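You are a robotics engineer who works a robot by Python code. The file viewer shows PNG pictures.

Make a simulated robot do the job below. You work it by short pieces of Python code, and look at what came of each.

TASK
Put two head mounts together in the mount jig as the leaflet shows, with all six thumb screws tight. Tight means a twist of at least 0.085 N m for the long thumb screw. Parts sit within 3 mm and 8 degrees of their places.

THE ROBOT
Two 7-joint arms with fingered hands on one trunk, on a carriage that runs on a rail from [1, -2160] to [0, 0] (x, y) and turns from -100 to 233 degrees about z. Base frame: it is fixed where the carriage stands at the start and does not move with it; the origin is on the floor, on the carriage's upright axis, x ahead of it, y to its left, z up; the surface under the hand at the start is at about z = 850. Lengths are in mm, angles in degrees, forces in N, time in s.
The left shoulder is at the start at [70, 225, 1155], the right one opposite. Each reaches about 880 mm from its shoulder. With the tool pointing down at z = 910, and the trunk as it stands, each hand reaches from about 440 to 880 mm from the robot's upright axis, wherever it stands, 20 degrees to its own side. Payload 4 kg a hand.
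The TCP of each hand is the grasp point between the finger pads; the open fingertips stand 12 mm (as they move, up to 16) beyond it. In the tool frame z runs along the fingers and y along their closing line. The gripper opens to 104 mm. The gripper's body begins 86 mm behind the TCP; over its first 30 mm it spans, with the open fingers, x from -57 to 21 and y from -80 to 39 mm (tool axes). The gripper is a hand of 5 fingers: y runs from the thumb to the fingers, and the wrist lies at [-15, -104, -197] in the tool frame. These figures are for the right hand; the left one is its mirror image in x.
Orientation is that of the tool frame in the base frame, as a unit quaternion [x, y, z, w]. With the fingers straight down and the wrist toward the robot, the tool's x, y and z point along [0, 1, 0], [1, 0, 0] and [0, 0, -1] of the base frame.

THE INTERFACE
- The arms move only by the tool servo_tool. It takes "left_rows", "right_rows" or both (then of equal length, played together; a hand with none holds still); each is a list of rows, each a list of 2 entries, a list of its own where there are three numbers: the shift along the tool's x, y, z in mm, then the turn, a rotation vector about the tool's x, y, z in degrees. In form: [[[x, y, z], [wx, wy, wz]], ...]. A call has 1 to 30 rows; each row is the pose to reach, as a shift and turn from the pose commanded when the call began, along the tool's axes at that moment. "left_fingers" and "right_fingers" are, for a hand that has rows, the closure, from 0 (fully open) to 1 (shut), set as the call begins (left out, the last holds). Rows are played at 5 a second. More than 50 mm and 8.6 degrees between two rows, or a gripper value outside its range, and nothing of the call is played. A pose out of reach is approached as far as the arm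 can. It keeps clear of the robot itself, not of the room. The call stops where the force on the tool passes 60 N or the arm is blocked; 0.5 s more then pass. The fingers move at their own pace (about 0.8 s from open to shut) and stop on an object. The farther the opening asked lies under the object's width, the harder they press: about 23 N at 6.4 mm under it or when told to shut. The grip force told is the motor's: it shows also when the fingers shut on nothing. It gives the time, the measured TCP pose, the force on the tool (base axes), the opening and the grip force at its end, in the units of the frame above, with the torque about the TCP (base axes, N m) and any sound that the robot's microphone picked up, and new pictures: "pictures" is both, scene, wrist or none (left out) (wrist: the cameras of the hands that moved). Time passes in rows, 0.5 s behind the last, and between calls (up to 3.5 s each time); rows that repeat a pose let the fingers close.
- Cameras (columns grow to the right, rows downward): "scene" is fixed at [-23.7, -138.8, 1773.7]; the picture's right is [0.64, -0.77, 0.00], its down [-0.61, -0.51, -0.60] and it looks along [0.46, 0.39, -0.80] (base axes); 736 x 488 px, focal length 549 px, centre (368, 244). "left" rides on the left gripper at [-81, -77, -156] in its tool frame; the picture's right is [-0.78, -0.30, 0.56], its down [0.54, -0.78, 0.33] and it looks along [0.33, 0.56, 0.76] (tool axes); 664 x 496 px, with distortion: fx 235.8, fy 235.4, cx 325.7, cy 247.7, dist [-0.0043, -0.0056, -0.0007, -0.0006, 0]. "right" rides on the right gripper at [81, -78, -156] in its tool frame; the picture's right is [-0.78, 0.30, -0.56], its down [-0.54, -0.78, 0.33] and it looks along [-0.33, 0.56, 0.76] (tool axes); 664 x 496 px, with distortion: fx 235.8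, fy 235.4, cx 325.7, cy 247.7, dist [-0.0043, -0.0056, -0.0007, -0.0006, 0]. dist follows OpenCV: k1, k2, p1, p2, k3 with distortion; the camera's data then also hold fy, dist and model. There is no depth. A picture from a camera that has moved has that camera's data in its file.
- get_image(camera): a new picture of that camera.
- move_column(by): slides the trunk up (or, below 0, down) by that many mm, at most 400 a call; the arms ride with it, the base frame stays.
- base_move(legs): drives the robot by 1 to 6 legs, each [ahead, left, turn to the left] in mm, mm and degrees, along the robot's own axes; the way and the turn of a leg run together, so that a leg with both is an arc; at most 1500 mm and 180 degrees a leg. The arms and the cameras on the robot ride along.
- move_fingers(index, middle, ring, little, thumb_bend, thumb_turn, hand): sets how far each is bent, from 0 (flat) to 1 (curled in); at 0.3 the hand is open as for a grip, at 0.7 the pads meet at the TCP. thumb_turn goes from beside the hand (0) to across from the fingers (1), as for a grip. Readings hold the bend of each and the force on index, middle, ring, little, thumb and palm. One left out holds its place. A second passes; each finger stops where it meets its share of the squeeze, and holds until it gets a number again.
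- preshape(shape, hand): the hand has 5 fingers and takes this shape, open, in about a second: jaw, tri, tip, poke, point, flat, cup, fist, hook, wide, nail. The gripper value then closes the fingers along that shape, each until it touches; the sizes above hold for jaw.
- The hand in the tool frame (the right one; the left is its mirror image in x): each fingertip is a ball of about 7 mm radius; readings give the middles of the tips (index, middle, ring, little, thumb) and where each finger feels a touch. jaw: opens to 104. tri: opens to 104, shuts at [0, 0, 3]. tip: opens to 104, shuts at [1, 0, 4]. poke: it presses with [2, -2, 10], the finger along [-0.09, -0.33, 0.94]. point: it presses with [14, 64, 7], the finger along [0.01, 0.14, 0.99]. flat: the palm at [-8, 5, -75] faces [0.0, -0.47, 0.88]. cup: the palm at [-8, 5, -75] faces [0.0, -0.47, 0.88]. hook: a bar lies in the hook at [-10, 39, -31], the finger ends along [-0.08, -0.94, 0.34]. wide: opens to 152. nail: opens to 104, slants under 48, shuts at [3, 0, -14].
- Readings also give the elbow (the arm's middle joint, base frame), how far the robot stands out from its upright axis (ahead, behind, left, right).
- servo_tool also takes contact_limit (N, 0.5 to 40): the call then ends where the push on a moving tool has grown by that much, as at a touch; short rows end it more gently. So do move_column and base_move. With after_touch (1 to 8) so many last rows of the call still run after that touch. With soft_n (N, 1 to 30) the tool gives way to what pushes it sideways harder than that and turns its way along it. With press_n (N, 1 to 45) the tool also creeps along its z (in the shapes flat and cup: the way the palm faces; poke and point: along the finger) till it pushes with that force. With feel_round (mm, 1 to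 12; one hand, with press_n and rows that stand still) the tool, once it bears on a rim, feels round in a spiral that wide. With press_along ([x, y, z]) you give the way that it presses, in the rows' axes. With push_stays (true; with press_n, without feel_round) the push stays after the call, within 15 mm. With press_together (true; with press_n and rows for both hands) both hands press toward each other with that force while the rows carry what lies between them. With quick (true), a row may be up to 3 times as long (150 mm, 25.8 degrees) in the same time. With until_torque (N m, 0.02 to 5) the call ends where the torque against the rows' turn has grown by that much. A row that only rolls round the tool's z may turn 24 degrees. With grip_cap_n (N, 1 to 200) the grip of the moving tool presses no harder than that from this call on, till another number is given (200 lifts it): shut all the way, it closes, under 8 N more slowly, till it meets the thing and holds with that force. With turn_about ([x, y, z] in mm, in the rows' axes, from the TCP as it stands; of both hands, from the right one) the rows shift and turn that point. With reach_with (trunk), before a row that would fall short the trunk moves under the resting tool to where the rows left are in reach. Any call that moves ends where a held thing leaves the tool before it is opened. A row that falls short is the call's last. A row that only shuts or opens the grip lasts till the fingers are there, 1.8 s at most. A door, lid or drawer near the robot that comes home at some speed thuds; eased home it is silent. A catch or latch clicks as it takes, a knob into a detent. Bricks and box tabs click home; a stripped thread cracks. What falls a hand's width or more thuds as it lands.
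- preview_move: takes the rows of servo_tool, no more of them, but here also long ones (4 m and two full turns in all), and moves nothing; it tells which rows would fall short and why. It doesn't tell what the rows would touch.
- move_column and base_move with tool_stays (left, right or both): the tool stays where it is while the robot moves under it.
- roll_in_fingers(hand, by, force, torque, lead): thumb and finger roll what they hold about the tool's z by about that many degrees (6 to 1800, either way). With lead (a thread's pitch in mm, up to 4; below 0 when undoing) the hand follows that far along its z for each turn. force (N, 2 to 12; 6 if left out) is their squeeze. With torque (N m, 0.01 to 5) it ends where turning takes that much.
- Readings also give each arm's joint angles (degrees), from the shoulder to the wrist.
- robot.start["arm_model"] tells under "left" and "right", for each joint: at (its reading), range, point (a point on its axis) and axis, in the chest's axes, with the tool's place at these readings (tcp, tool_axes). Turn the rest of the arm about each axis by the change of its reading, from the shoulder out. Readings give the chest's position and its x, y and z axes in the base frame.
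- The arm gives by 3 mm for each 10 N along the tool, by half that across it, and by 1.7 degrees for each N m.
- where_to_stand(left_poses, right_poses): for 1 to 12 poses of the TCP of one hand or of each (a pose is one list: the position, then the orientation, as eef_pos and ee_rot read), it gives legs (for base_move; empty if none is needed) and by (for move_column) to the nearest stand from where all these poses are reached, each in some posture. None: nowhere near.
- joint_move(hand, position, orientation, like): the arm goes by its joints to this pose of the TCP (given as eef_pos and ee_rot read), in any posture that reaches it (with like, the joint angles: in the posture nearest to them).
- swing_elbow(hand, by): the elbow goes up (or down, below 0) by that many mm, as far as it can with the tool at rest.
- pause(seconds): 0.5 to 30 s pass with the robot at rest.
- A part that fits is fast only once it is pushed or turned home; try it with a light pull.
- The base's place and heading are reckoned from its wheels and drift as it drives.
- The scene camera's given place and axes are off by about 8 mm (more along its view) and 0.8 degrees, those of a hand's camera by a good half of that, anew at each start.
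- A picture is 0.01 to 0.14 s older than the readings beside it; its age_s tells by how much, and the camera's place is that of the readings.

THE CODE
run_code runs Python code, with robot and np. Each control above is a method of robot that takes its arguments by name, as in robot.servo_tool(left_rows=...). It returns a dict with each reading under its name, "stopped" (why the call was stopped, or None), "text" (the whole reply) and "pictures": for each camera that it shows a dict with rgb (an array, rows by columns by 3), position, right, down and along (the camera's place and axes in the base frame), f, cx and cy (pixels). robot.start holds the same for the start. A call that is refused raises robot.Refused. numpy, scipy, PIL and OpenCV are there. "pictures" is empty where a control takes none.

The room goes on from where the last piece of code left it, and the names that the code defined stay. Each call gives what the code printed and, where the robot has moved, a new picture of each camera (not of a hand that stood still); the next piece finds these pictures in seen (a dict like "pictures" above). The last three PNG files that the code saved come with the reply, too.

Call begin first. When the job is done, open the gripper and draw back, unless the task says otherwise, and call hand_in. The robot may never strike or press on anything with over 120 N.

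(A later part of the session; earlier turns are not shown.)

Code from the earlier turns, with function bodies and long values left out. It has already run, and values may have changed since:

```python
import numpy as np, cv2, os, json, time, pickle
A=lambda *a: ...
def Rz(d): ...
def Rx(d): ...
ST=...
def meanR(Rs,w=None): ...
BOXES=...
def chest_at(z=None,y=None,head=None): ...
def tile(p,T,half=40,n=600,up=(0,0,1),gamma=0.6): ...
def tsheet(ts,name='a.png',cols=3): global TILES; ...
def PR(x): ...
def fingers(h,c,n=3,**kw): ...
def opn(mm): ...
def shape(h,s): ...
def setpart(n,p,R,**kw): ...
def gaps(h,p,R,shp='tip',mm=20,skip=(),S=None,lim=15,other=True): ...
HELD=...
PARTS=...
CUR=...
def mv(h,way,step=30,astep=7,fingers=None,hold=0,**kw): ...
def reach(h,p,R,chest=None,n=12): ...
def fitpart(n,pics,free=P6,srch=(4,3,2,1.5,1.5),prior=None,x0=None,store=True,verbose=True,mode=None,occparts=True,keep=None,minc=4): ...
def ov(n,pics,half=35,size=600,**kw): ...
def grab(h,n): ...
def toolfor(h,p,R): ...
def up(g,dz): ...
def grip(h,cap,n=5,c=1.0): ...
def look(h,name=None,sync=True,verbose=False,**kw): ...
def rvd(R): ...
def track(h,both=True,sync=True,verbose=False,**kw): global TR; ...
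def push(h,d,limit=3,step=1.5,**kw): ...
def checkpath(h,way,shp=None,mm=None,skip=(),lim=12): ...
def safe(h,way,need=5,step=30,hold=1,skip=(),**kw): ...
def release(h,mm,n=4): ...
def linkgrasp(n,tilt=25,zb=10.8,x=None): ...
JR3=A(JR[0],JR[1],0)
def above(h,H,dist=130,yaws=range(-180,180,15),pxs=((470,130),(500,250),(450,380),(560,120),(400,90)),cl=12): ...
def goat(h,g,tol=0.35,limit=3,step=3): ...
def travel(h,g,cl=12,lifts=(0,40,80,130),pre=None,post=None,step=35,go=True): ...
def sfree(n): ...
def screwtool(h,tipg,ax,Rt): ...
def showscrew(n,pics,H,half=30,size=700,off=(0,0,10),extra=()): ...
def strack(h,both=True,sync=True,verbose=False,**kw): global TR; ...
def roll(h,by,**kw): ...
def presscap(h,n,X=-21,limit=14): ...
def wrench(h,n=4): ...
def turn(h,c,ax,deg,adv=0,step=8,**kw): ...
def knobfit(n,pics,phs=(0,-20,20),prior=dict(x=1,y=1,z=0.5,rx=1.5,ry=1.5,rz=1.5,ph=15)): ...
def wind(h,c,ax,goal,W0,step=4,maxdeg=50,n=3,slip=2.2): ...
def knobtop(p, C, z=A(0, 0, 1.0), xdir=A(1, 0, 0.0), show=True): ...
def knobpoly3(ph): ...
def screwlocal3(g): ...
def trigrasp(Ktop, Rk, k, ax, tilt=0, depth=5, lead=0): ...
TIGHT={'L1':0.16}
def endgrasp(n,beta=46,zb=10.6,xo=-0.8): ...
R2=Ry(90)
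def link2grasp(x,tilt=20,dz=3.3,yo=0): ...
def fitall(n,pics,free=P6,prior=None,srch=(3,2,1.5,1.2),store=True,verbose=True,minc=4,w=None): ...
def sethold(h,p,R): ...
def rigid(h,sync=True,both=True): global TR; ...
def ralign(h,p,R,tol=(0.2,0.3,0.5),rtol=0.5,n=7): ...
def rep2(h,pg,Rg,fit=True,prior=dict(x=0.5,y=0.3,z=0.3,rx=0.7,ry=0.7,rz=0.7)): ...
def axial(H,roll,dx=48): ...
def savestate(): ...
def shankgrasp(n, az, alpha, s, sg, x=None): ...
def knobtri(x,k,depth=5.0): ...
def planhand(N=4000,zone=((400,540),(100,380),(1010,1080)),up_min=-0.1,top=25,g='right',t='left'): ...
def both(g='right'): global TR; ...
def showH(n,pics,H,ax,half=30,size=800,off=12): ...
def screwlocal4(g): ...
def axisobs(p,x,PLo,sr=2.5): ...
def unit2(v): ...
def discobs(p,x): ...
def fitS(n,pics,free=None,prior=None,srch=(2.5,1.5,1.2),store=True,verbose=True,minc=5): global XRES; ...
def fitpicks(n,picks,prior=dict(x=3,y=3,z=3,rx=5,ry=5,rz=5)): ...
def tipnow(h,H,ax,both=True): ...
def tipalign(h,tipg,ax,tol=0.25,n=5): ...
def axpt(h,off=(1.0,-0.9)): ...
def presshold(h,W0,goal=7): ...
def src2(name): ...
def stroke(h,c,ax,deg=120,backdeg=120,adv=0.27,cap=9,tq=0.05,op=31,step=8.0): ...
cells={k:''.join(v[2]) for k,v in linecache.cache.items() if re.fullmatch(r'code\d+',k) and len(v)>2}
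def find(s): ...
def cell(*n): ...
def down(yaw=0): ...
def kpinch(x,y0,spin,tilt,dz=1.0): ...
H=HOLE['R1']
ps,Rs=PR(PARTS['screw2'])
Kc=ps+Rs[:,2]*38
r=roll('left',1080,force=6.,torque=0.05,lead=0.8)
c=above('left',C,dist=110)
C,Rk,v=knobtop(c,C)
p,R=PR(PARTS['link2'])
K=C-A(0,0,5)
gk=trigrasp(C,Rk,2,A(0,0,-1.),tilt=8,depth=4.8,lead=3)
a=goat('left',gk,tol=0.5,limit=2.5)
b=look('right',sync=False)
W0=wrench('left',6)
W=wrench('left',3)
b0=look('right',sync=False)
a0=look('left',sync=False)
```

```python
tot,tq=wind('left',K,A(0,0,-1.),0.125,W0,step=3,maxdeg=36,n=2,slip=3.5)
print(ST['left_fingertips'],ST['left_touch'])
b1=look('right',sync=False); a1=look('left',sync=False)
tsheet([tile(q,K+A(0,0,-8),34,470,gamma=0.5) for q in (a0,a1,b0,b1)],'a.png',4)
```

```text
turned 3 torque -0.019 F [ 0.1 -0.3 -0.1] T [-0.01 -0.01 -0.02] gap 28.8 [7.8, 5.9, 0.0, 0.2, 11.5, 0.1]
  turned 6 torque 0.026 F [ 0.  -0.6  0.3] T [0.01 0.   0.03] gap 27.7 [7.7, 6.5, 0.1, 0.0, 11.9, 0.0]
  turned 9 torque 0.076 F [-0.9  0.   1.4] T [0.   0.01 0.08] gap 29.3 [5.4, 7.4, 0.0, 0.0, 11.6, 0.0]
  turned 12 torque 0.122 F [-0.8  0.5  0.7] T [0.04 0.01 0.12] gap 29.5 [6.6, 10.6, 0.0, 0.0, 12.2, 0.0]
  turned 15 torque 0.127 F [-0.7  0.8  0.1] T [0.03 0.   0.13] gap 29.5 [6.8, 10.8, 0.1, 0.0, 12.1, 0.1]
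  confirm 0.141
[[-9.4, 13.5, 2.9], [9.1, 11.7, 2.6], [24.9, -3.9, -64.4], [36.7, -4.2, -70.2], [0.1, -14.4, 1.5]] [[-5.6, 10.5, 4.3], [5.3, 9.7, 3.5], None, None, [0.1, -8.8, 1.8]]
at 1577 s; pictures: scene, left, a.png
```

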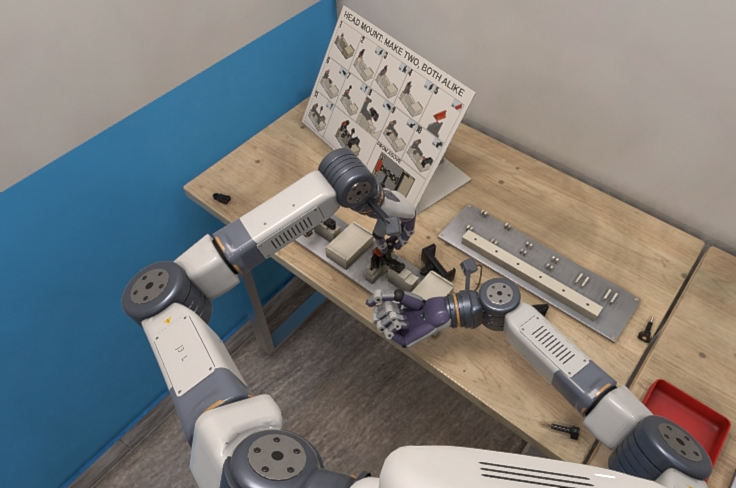

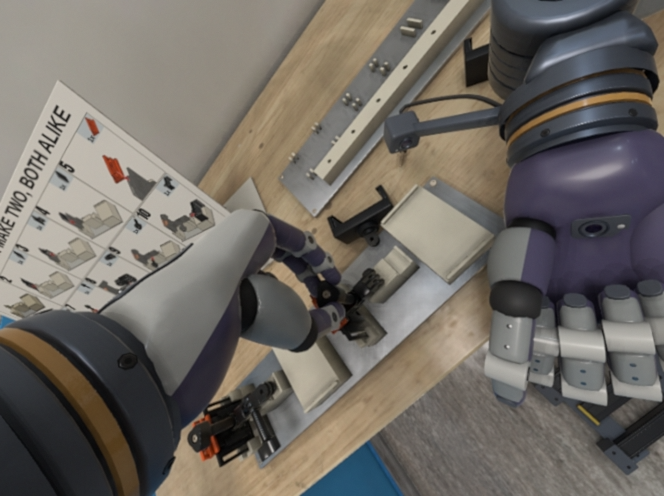

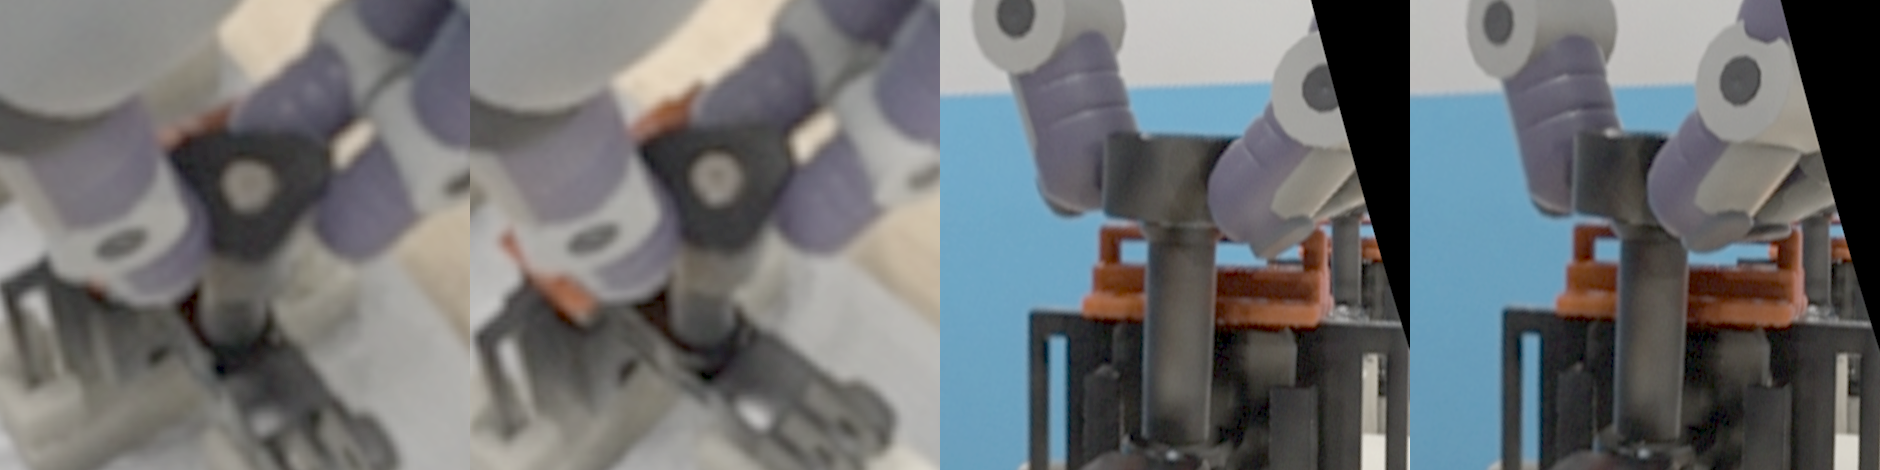

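```python
W=wrench('left',4)-W0; print(W.round(3))
turn('left',K,A(0,0,-1.),-5,hold=1); fingers('left',opn(21),2); fingers('left',opn(29),3); print((wrench('left',3)-W0).round(3),ST['left_finger forces'])
TIGHT['R1']=0.14
mv('left',up(CUR['left'],22),step=8)
shape('left','tip'); fingers('left',opn(30))
c=above('left',C+A(0,-20,0),dist=115); b=look('right',sync=False)
C2,Rk2,v=knobtop(c,C); setpart('screw2',C2-A(0,0,43.2),Rk2)
fitall('link2',[c,b],free=['x','y','rz'],prior=dict(x=1,y=0.5,rz=2)); fitall('link2',[c,b],free=['x','y','rz'],prior=dict(x=1,y=0.5,rz=2),srch=(1.5,1.2)); p,R=PR(PARTS['link2']); print(p-JR3,rvd(R),p+R@A(0,-14,0)-JR3)
savestate()
tsheet(ov('link2',[c,b],35,800),'a.png',2)
```

```text
[-0.37  0.57  0.51  0.03 -0.01  0.14]
[-0.16  0.32 -0.14  0.02  0.01  0.01] [0.0, 0.0, 0.1, 0.0, 0.0, 0.1]
 above: ang 13 cam-H [  0.64  -3.74 116.5 ] clear 23
 knob centre [485.1  237.16 962.6 ] lobe 109.8 a [10.75  1.75 -0.05] rms 0.15
link2 p [484.61 223.83 911.85] d [-0.11 -0.08  0.  ] rot [0.   0.   0.13] sd [0.03 0.04 0.09] n 451 med 0.36
link2 p [484.61 223.82 911.85] d [ 0. -0.  0.] rot [0. 0. 0.] sd [0.03 0.04 0.09] n 451 med 0.35
[ -0.4  -31.49 911.85] [ 0.    0.   -0.23] [ -0.45 -45.49 911.85]
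at 1589 s; pictures: scene, left, a.png
```

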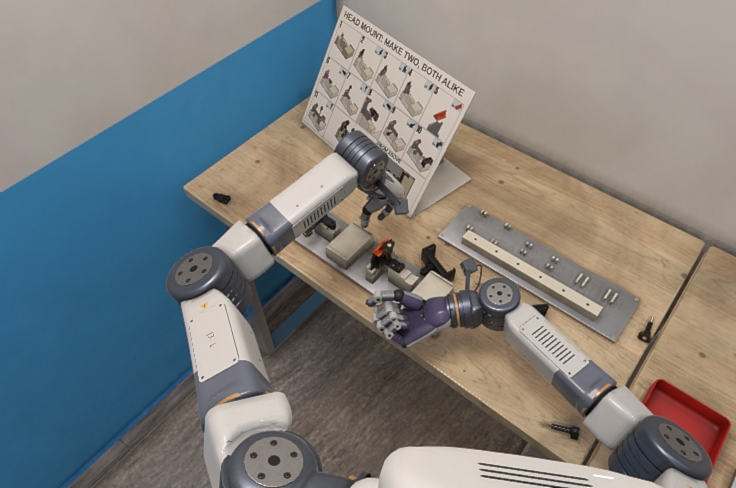

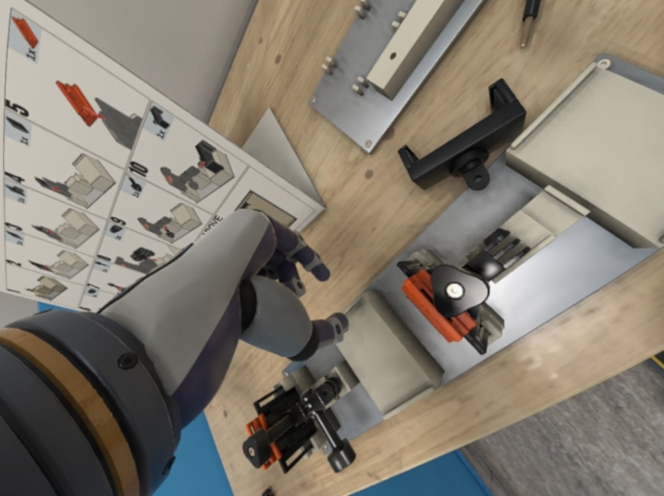

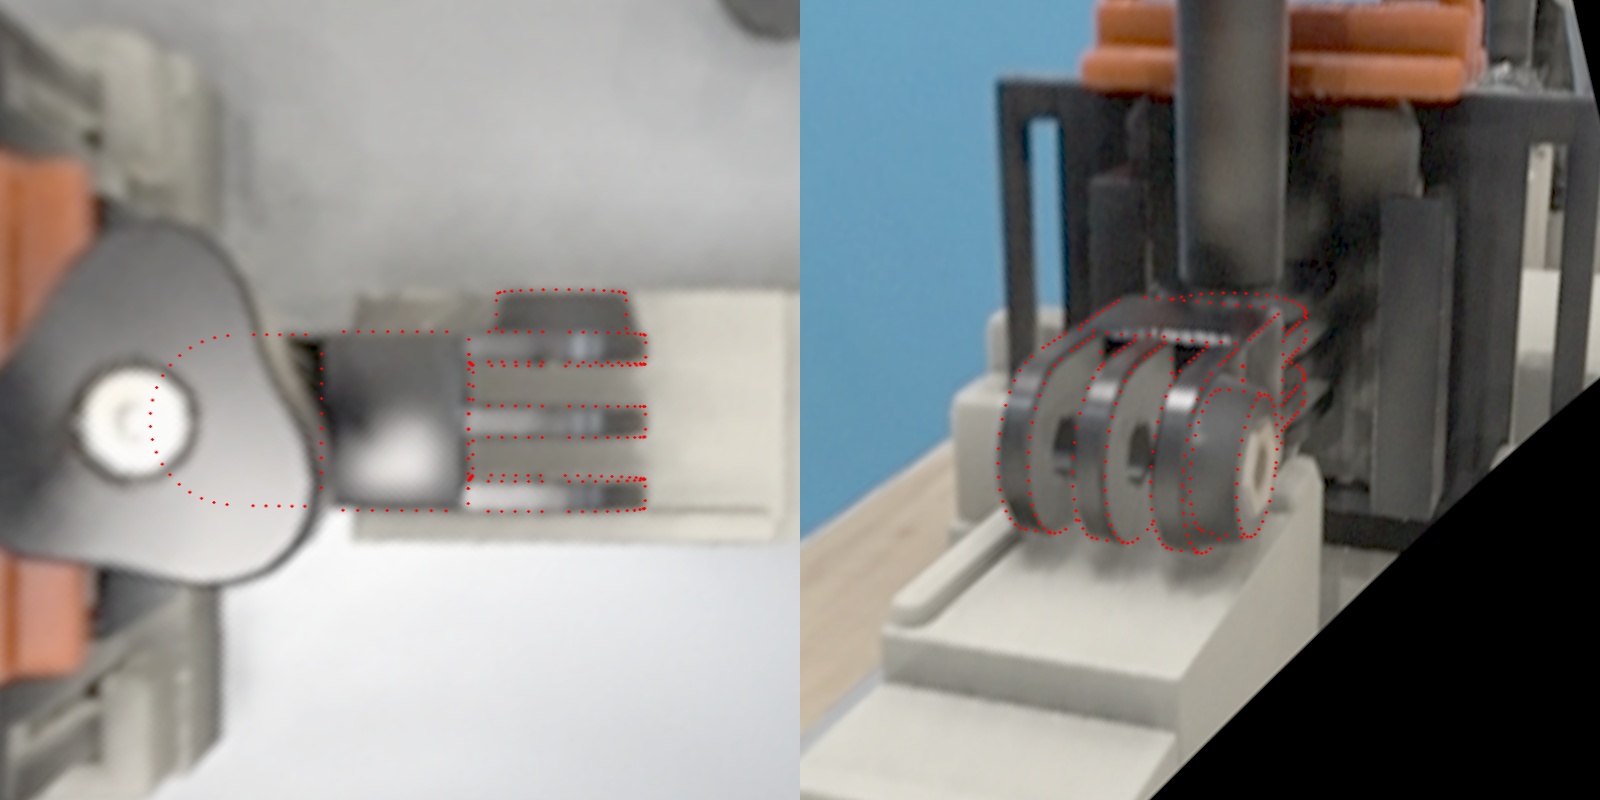

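```python
BOXES['asmR']=([445,195,850],[525,275,965])
print(CUR['right'])
safe('right',[CUR['right'][0]+A(-25,-35,40)],need=8,step=20)
travel('right',(A(450,-220,1100),down(65)),lifts=(0,30,60))
print(ST['right_joint angles'])
g=endgrasp('link3',zb=10.2,xo=-0.3); print(g,gaps('left',*g,mm=50,lim=40))
for y,head in ((-200,12),(-200,30),(-100,12),(0,12),(0,30)): print(y,head,reach('left',*g,chest_at(1155,y,head),8))
```

```text
(array([356.02, 183.85, 977.62]), array([[ 0.73, -0.46, -0.51],
       [ 0.66,  0.25,  0.71],
       [-0.2 , -0.85,  0.48]]))
 path {} ik 0.000 qmargin 20 forearm 47 [ 62.   3. -80.  76. 140. -52. 109.]
 travel right lift 0 clear 70 qm 19
[90.1, 53.8, -66.4, 126.1, 90.9, -74.3, 21.1]
(array([412.8 , 663.16, 862.99]), array([[ 0.67,  0.25,  0.7 ],
       [ 0.17, -0.97,  0.18],
       [ 0.72,  0.  , -0.69]])) {'room': (-4.1, [15, -104, -197]), 'link3': (3.8, [0, -33, 3])}
-200 12 None
-200 30 None
-100 12 None
0 12 None
0 30 None
at 1594 s; pictures: scene, right
```

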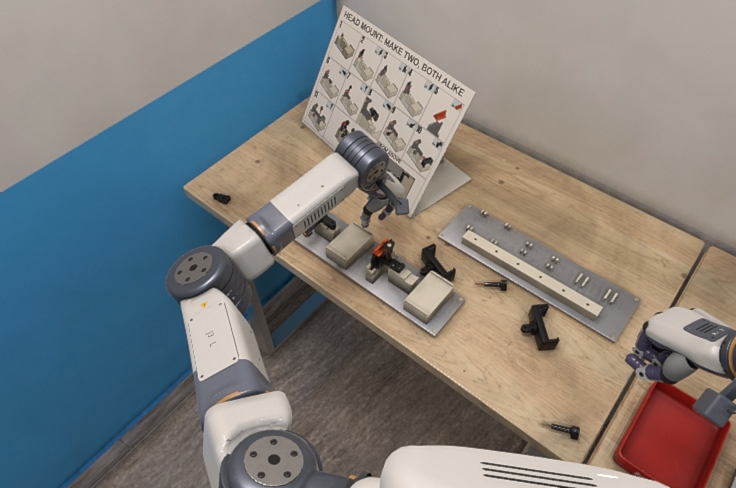

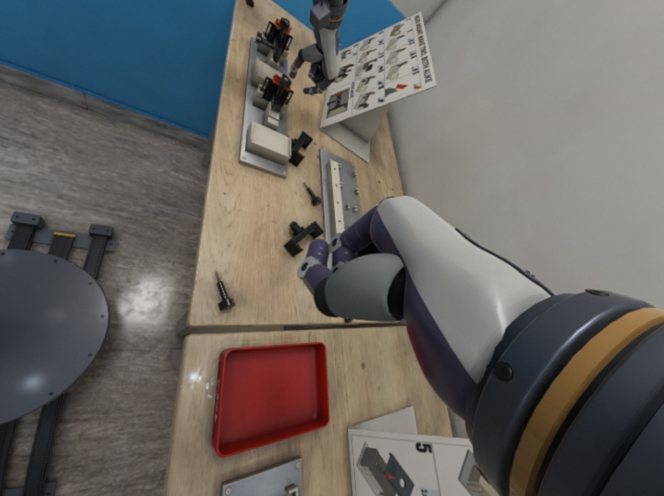

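```python
g=linkgrasp('link3'); print(g,gaps('left',*g,mm=26,lim=40))
for y,head in ((-200,12),(-200,30),(-100,12),(0,12)): print(y,head,reach('left',*g,chest_at(1155,y,head),8))
def endgrasp2(x,beta=46,zb=10.2,xo=-0.3):
    p,R=x; hx=np.degrees(np.arctan2(R[1,0],R[0,0])); s,c=np.sin(np.radians(beta)),np.cos(np.radians(beta))
    Rt=Rz(hx)@np.array([[c,0,s],[0,-1,0],[s,0,-c]]).T; cen=A(p[0],p[1],p[2]-7.6+zb)+Rz(hx)@A(xo,0,0)
    return (cen-Rt@A(-0.5,0,3.5),Rt)
for yaw in (25,35,45,55):
    x=(A(484,138,900.1),Rz(yaw)); g1=linkgrasp('link3',x=x); g2=endgrasp2(x)
    print(yaw,reach('left',*g1,n=6),gaps('left',*g1,mm=26,lim=20,other=False),reach('left',*g2,n=6),gaps('left',*g2,mm=50,lim=20,other=False))
```

```text
(array([415.45, 662.78, 864.38]), array([[-0.23,  0.97, -0.11],
       [ 0.88,  0.25,  0.41],
       [ 0.42,  0.  , -0.91]])) {'room': (3.5, [0, -21, 3]), 'link3': (5.5, [0, 20, 4])}
-200 12 (42, array([ 51.,  63., -39.,  44.,  63., -45., -31.]), array([  95.,  355., 1065.]))
-200 30 None
-100 12 (39, array([  89.,   78., -108.,   76.,   61.,  -37.,   12.]), array([  42.,  475., 1147.]))
0 12 (42, array([  87.,   80., -105.,   97.,   44.,  -49.,   33.]), array([  27.,  575., 1146.]))
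25 (27, array([ 100.,   36., -119.,  111., -129.,   88.,  -93.]), array([ 260.,  277., 1223.])) {'static': (3.4, [0, -21, 3])} (21, array([  7.,  30.,  -3., 123.,  47., -68., -70.]), array([ 44., 215., 892.])) {'static': (-2.6, [0, -33, 3])}
35 (15, array([  91.,   36., -107.,  107.,   51., -100.,   88.]), array([ 265.,  275., 1182.])) {'static': (3.5, [0, -21, 3])} (18, array([ 22.,  57., -35., 126.,  32., -51., -26.]), array([  52.,  325., 1004.])) {'static': (2.7, [0, -33, 3])}
45 (5, array([  82.,   35.,  -95.,  102.,   47., -110.,   89.]), array([ 268.,  268., 1137.])) {'static': (3.4, [0, -21, 3])} (17, array([ 32.,  57., -49., 127.,  19., -58.,  -6.]), array([  79.,  332., 1022.])) {'static': (2.7, [0, -33, 3])}
55 (6, array([  88.,   31., -103.,   97., -122.,  109.,  -81.]), array([ 284.,  254., 1168.])) {'static': (3.4, [0, -21, 3])} (17, array([ 17.,  37., -28., 127.,   9., -74., -19.]), array([ 77., 249., 921.])) {'static': (2.7, [0, -33, 3])}
at 1594 s; pictures: none, as the robot has not moved
```

```python
fingers('left',opn(27))
mv('left',up(CUR['left'],40),step=20)
travel('left',(A(440,480,1070),down(-10)),lifts=(0,30,60))
travel('left',up(g,60),lifts=(0,30,60))
a=look('left')
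mv('left',up(g,25),hold=1); b=look('left')
fitpart('link3',[a,b],free=['x','y','rz'],srch=(5,3,2,1.5))
print(ST['left_joint angles'],ST['left_elbow'],a['nloc'],b['nloc'])
tsheet(ov('link3',[a,b],30,600),'a.png',2)
```

```text
travel left lift 0 clear 52 qm 34
 travel left lift 0 clear 51 qm 36
link3 p [415.3  663.85 857.6 ] d [0.11 0.08 0.  ] rot [ 0.    0.   -0.26] sd [0.05 0.08 0.22] n 265 med 0.22
[55.8, 65.5, -50.3, 43.6, 69.1, -42.5, -29.1] [90.0, 358.5, 1101.4] (110, 60) (104, 37)
at 1602 s; pictures: scene, left, a.png
```

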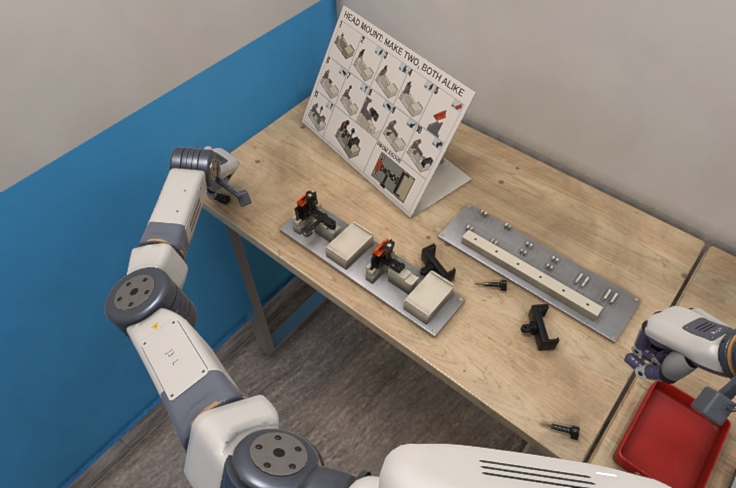

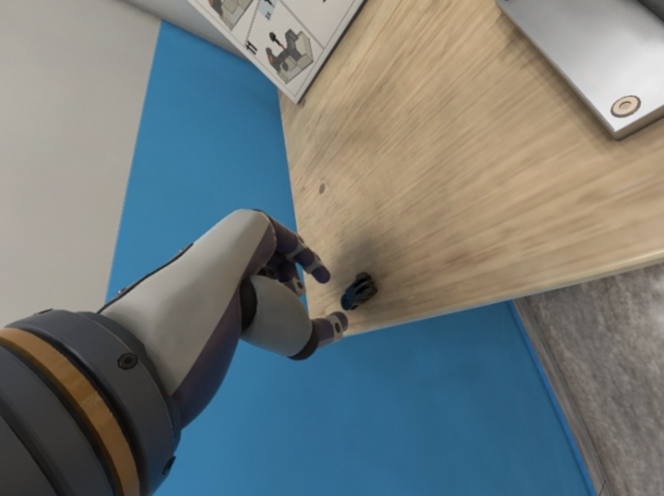

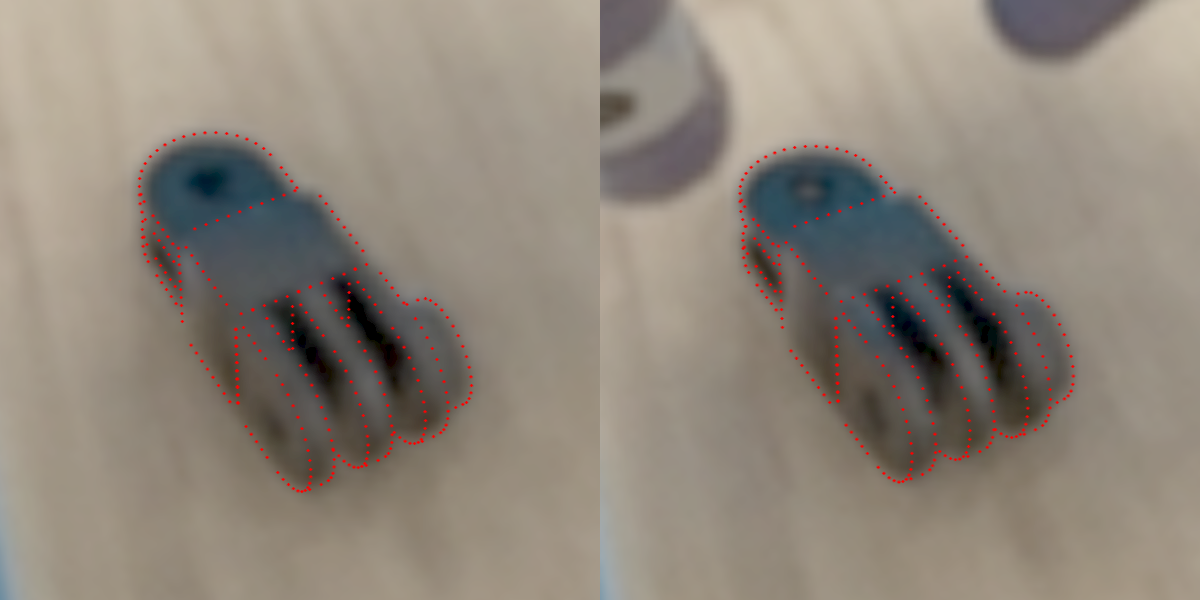

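```python
g=linkgrasp('link3')
mv('left',up(g,10),hold=1); c=look('left')
d=goat('left',g)
grip('left',10,n=6)
e=look('left'); fitpart('link3',[e],free=['x','y','rz'],srch=(3,2,1.5),prior=dict(x=1,y=0.5,rz=2)); grab('left','link3')
mv('left',up(CUR['left'],20),step=8,hold=1)
print(ST['left_finger forces'],HELD['left'][1])
assert ST['left_finger forces'][0]>5
Rp=Rz(35); pg=A(484,135,900.1); gt=toolfor('left',pg,Rp)
safe('left',[up(CUR['left'],60),up(CUR['left'],170),(A(450,450,1060),CUR['left'][1]),(A(480,220,1050),meanR([CUR['left'][1],gt[1]])),up(gt,90),up(gt,10)],need=3,step=28)
p,R=rigid('left',both=False); print(p-pg,rvd(R@Rp.T),ST['left_joint angles'],ST['left_finger forces'])
tsheet(ov('link3',TR,40,700),'a.png',1)
```

```text
at goal err (tool axes) [-0.61 -0.27  0.35] rot [-0.22 -0.02 -0.24] F [ 0.  -0.4 -0.5]
grip left open 11.2 force 10.2 [9.1, 0.0, 0.0, 0.0, 9.0, 0.1] tips [-0.9, 11.1, 3.9] [0.6, -13.7, 3.0] F [ 0.3 -0.1 -1. ]
link3 p [414.2  663.69 857.6 ] d [-1.1  -0.17  0.  ] rot [0.   0.   0.24] sd [0.11 0.12 0.5 ] n 69 med 0.14
[9.0, 0.1, 0.1, 0.1, 9.1, 0.1] [-1.83 -0.49  6.01]
 path {'static': (10.2, [-10, -1, 10], [484, 134, 916])} ik 0.000 qmargin 3 forearm 161 [  82.   38.  -94.  107.   44. -106.   81.]
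[ 0.63 -0.36  9.  ] [0.24 0.15 0.06] [84.9, 36.8, -99.0, 106.6, 45.9, -103.9, 83.8] [9.5, 0.0, 0.0, 0.1, 9.5, 0.0]
at 1616 s; pictures: scene, left, a.png
```

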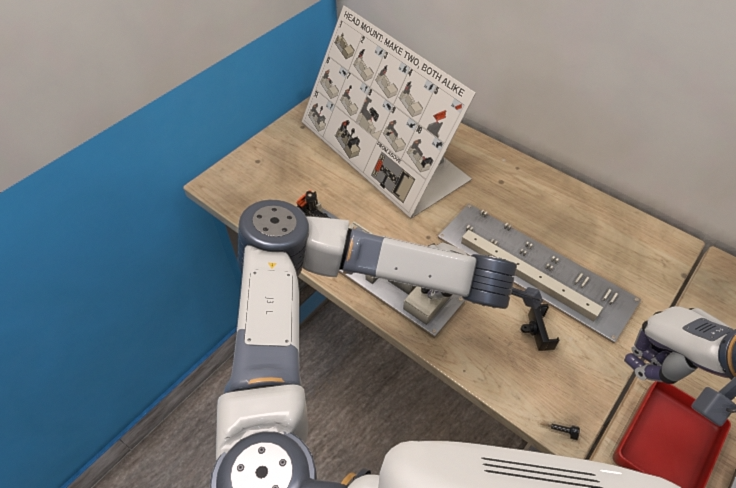

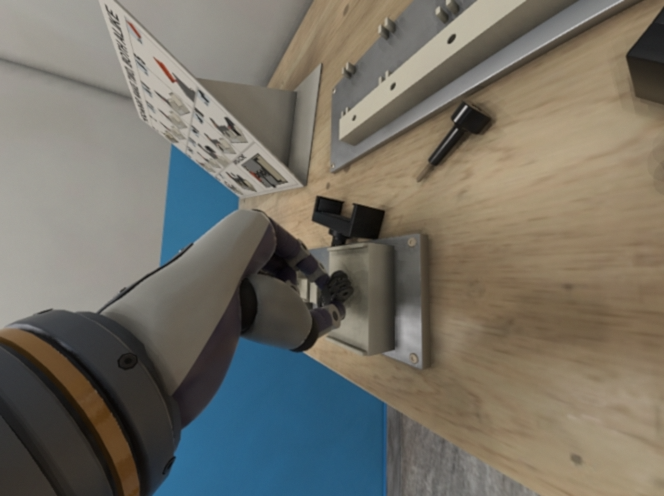

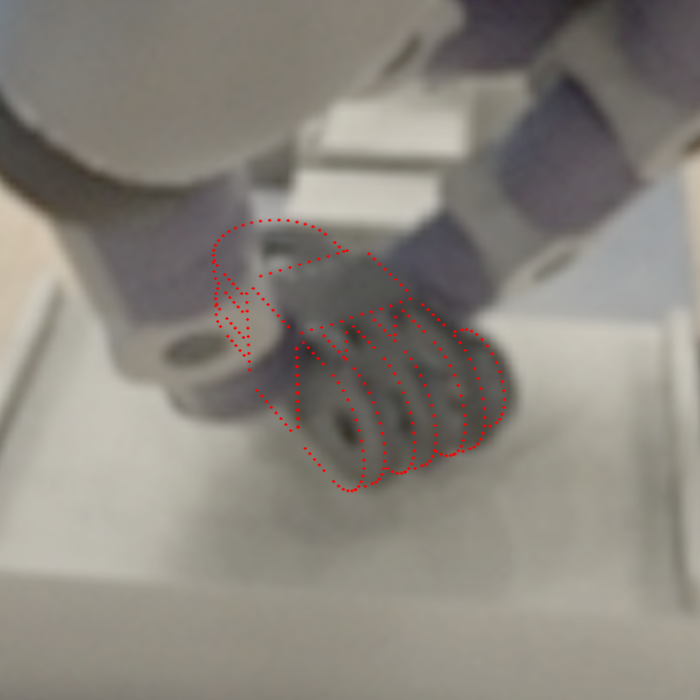

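```python
push('left',(0,0,-11),limit=2,step=1.5)
rigid('left',both=False); p,R=PR(PARTS['link3']); print(p-pg)
release('left',27)
mv('left',up(CUR['left'],14),step=5); mv('left',up(CUR['left'],25),step=15,hold=1)
setpart('link3',A(p[0]+1,p[1]+0.7,900.1),Rp)
a=look('left'); fitpart('link3',[a],free=['x','y','rz'],srch=(4,3,2,1.5))
g=endgrasp2(PR(PARTS['link3']))
fingers('left',opn(50))
travel('left',up(g,35),lifts=(30,60,90)); b=look('left')
fitpart('link3',[a,b],free=['x','y','rz'],srch=(3,2,1.5)); print(ST['left_joint angles'],ST['left_elbow'])
tsheet(ov('link3',[a,b],35,700),'a.png',2)
```

```text
>> stopped in row 8 (left hand): the force on the tool changed by as much as was asked; the commanded pose now lies on the row's line, as far along as the tool got
 push moved [-0.09 -1.5  -9.52] F [ 0.5 -0.6  0.4] T [-0.05  0.01  0.03] stop stopped in row 8 (left hand): the force on the tool changed by as much as was asked; the commanded pose now lies on the row's line, as far along as the tool got open 12.1
[ 0.97 -0.34 -0.11]
link3 p [485.15 134.61 900.1 ] d [-0.82 -0.75  0.  ] rot [ 0.    0.   -0.48] sd [0.07 0.1  0.29] n 131 med 0.20
 travel left lift 30 clear 28 qm 7
link3 p [485.22 134.48 900.1 ] d [ 0.07 -0.13  0.  ] rot [0.   0.   0.19] sd [0.07 0.09 0.29] n 160 med 0.26
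[89.8, 67.7, -110.2, 127.2, 21.7, -37.9, 12.1] [102.2, 366.1, 1177.5]
at 1626 s; pictures: scene, left, a.png
```

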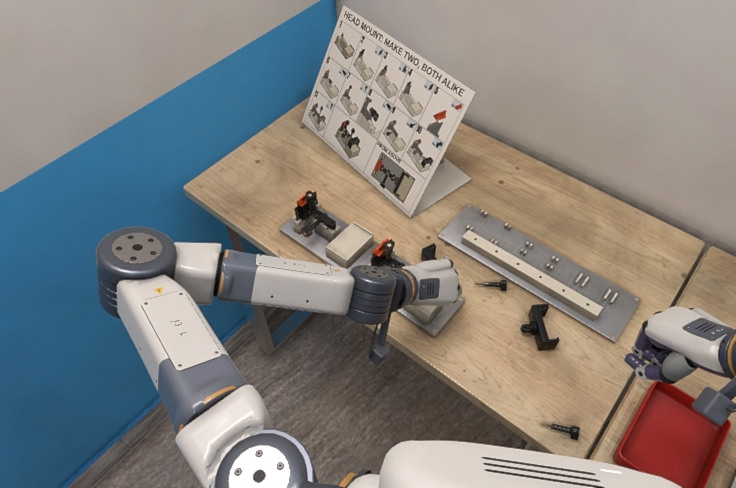

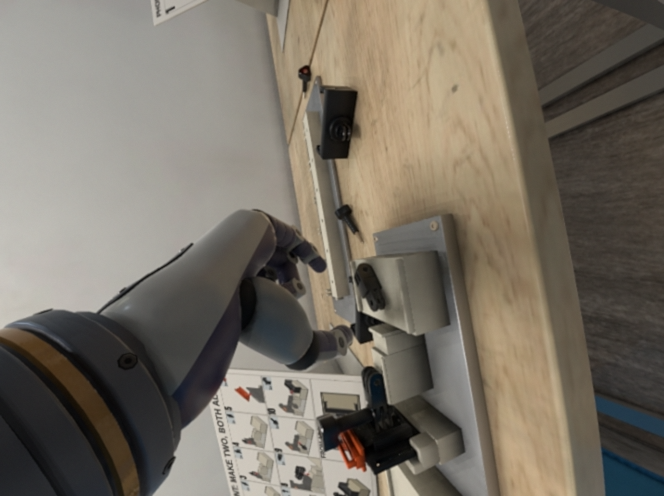

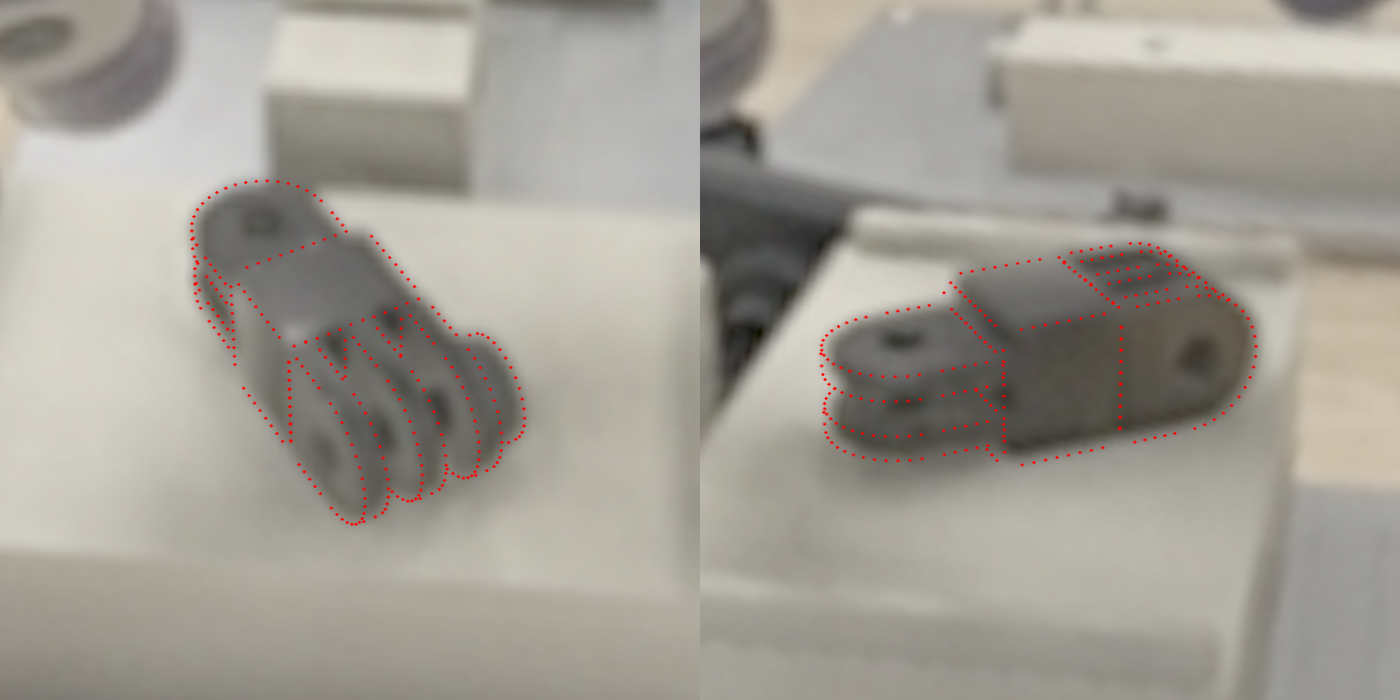

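```python
g=endgrasp2(PR(PARTS['link3'])); print(gaps('left',*g,mm=50,lim=30))
mv('left',up(g,10),step=10,hold=1); look('left')
goat('left',g)
grip('left',6,n=8)
e=look('left'); fitpart('link3',[e],free=['x','y','rz'],srch=(3,2,1.5),prior=dict(x=1,y=1,rz=2)); grab('left','link3')
mv('left',up(CUR['left'],25),step=8,hold=1)
p,R=track('left',both=False,prior=dict(x=0.7,y=0.7,z=0.7,rx=3,ry=3,rz=3)); print(p,rvd(R),HELD['left'][1],ST['left_opening'],ST['left_finger forces'],ST['left_touch'])
Rp=Rz(45)@R2; pg=A(482,138,903.6); gt=toolfor('left',pg,Rp)
print(gaps('left',*gt,mm=50,lim=15),reach('left',*gt))
mid=(A(484,135,990),meanR([CUR['left'][1],gt[1]])); way=[up(CUR['left'],40),mid,up(gt,60),up(gt,10)]
print(checkpath('left',way))
tsheet([tile(e,g[0],35,700,gamma=0.5)]+ov('link3',TR,35,700),'a.png',2)
```

```text
{'static': (2.7, [0, -33, 3]), 'link3': (3.8, [0, -33, 3])}
  at goal err (tool axes) [ 0.45 -0.07  0.  ] rot [-0.11 -0.05  0.11] F [ 0.  -0.1 -0.2]
grip left open 38.3 force 6.2 [4.9, 0.0, 0.0, 0.0, 4.8, 0.1] tips [-0.2, 25.8, 3.2] [-0.1, -27.0, 2.2] F [ 0.8  0.2 -0.3]
link3 p [485.38 134.22 900.1 ] d [ 0.16 -0.26  0.  ] rot [0.   0.   0.56] sd [0.42 0.33 1.77] n 33 med 0.19
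[486.08 133.06 925.46] [ 1.26  0.96 35.49] [-2.01  0.83  5.4 ] 38.2 [4.8, 0.0, 0.0, 0.1, 4.8, 0.0] [[-1.0, 21.0, 4.1], None, None, None, [0.3, -22.5, 2.8]]
{'static': (2.8, [0, -33, 3]), 'screw2': (7.0, [0, -31, -85]), 'link2': (12.3, [0, -39, -35]), 'cap2': (10.1, [29, -41, -123])} (35, array([ 76.,  48., -94.,  63., -34.,  75., 137.]), array([ 202.,  318., 1129.]))
 path {'static': (9.9, [4, 10, 14], [484, 142, 916]), 'screw2': (11.3, [0, -31, -81], [484, 142, 916])} ik 0.000 qmargin 11 forearm 63 [  83.   48. -104.   63.  153.  -73.  -45.]
9.9
at 1632 s; pictures: scene, left, a.png
```

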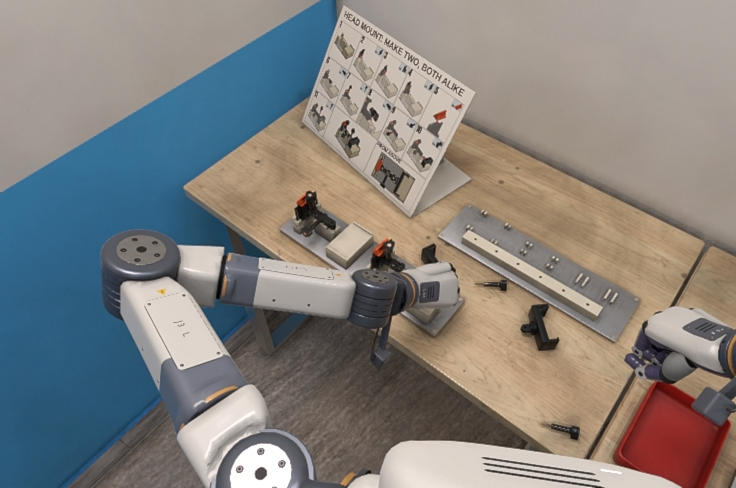

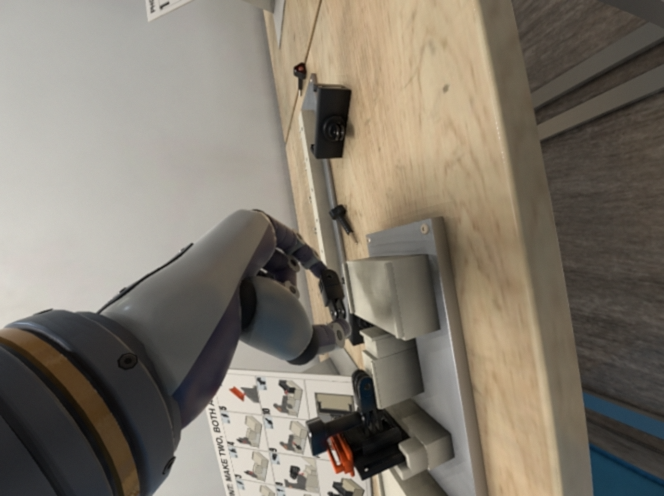

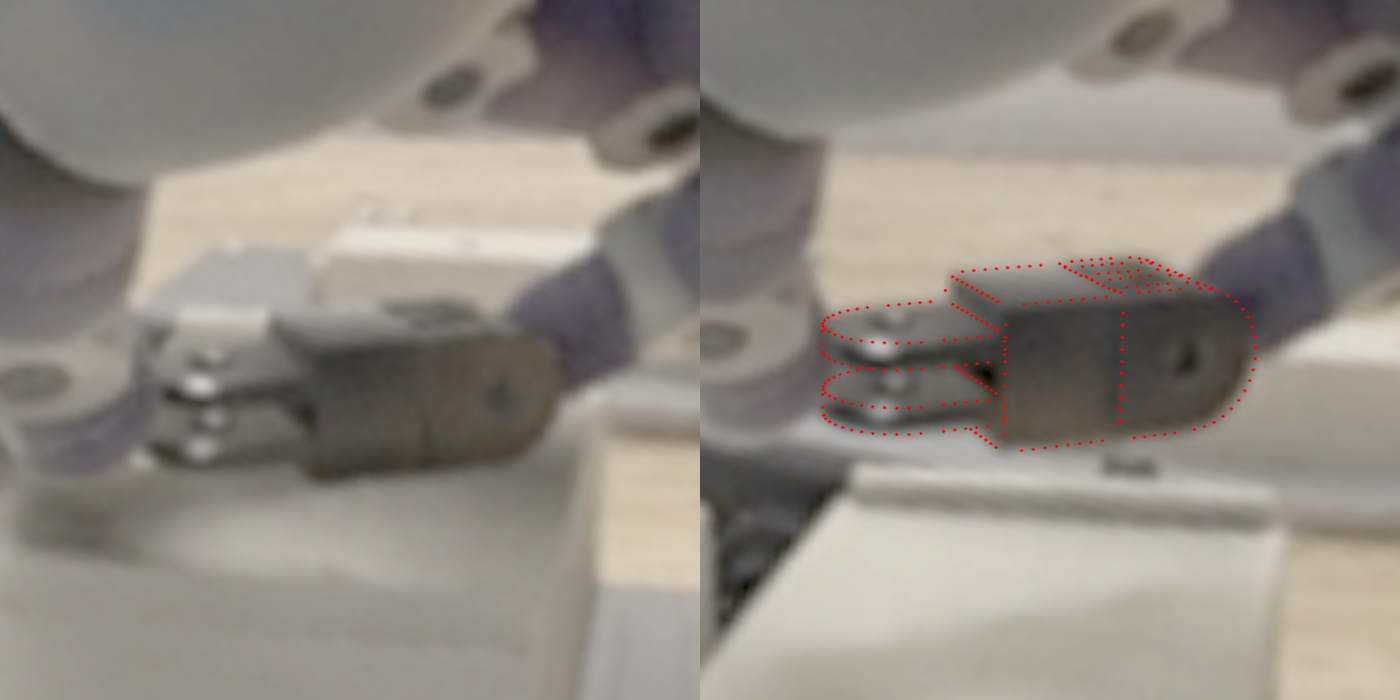

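```python
pg=A(484,134,903.6); gt=toolfor('left',pg,Rp); print(gaps('left',*gt,mm=50,lim=15))
mid=(A(484,133,990),meanR([CUR['left'][1],gt[1]]))
safe('left',[up(CUR['left'],40),mid,up(gt,60),up(gt,10)],need=4,step=25)
p,R=track('left',both=False,verbose=True,prior=dict(x=0.7,y=0.7,z=0.7,rx=3,ry=3,rz=3)); print(p-pg,rvd(R@Rp.T),ST['left_opening'],ST['left_joint angles'],ST['left_finger forces'])
tsheet(ov('link3',TR,40,700),'a.png',1)
```

```text
{'static': (2.8, [0, -33, 3]), 'screw2': (9.0, [15, -41, -123]), 'link2': (15.0, [0, -39, -39]), 'cap2': (11.4, [28, -48, -128])}
 path {'static': (10.0, [1, 14, 17], [486, 138, 916])} ik 0.000 qmargin 11 forearm 61 [  83.   48. -104.   64.  153.  -73.  -45.]
link3 p [483.81 134.36 913.73] d [-0.35 -0.18 -0.02] rot [-0.57 -1.25 -0.92] sd [0.13 0.35 0.59 1.5  1.19 0.57] n 64 med 0.13
[-0.19  0.36 10.13] [-0.2  -1.03 -0.71] 38.4 [75.5, 48.5, -90.6, 63.8, 143.1, -74.8, -39.9] [4.8, 0.0, 0.1, 0.0, 4.7, 0.0]
at 1637 s; pictures: scene, left, a.png
```

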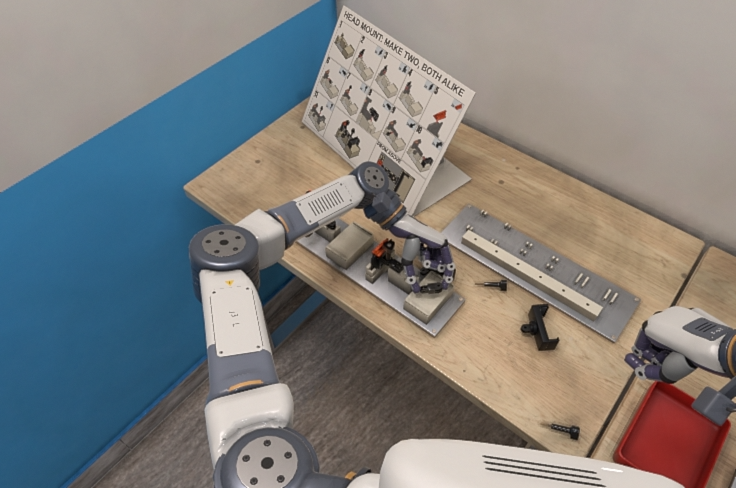

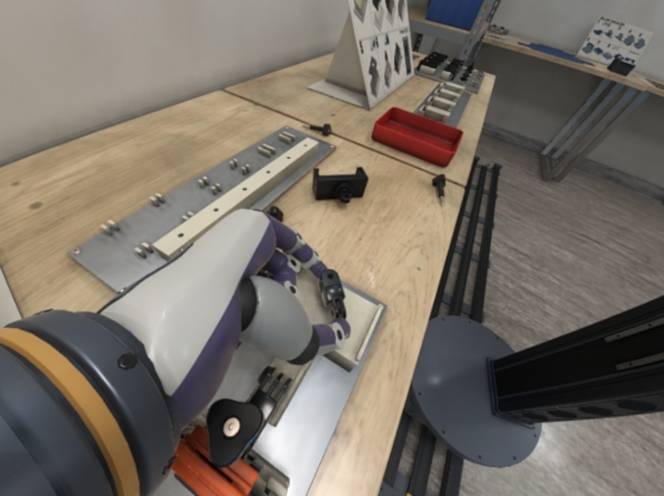

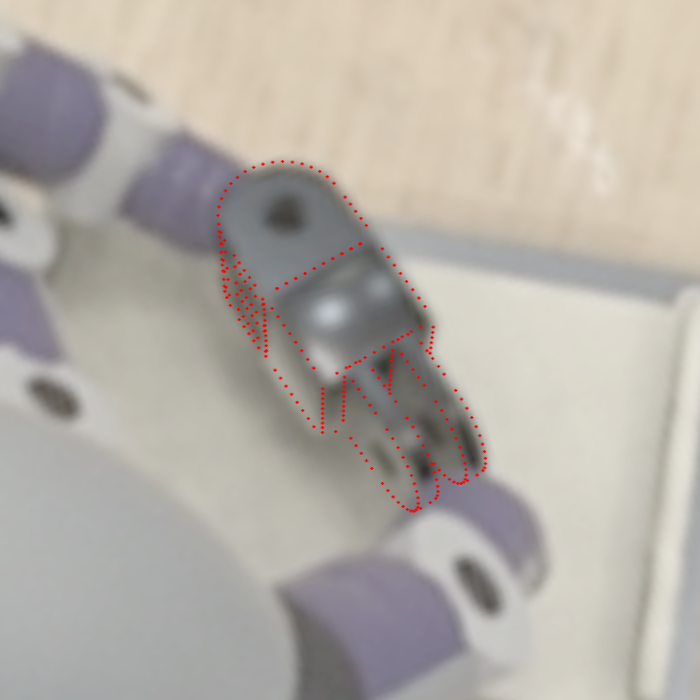

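```python
push('left',(0,0,-13),limit=2,step=1.5); print(ST['left_finger forces'],ST['left_touch'])
p,R=rigid('left',sync=False,both=False); print(p-pg)
fingers('left',opn(44),4); release('left',50,2)
mv('left',up(CUR['left'],14),step=5); mv('left',up(CUR['left'],25),step=15,hold=1)
a=look('left')
Rq=Rz(45)@Rx(-11.5)@R2; setpart('link3',A(p[0]+0.5,p[1]-1,892.5+9.4),Rq)
g2=link2grasp(PR(PARTS['link3']),tilt=25); print(reach('left',*g2))
travel('left',up(g2,45),lifts=(20,50,90)); fingers('left',opn(27)); b=look('left')
fitpart('link3',[a,b],srch=(5,3,2,1.5),prior=dict(x=3,y=3,z=0.5,rx=3,ry=3,rz=8))
p,R=PR(PARTS['link3']); Q=R@R2.T; psi=np.degrees(np.arctan2(-Q[0,1],Q[1,1])); pit=np.degrees(np.arcsin(Q[2,1])); print(p,psi,pit,Q)
tsheet(ov('link3',[a,b],35,700),'a.png',2)
```

```text
>> stopped in row 9 (left hand): the force on the tool changed by as much as was asked; the commanded pose now lies on the row's line, as far along as the tool got
 push moved [ -0.3    0.06 -11.44] F [ 0.9 -0.9  0.5] T [-0.03  0.   -0.03] stop stopped in row 9 (left hand): the force on the tool changed by as much as was asked; the commanded pose now lies on the row's line, as far along as the tool got open 38.0
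[2.2, 0.0, 0.0, 0.0, 2.5, 0.0] [[-1.8, 21.8, 5.2], None, None, None, [0.2, -21.0, 4.7]]
[-0.15  0.5  -0.76]
(14, array([  83.,   41.,  -97.,  108.,   48., -101.,   97.]), array([ 244.,  293., 1156.]))
 travel left lift 20 clear 38 qm 22
link3 p [482.96 134.26 902.56] d [-1.39  0.76  0.66] rot [ 0.48 -1.06 -2.54] sd [0.06 0.08 0.12 0.65 0.45 0.25] n 210 med 0.18
[482.96 134.26 902.56] 42.23406190331015 -11.883555097067825 [[ 0.74 -0.66 -0.15]
 [ 0.68  0.72  0.14]
 [ 0.02 -0.21  0.98]]
at 1649 s; pictures: scene, left, a.png
```

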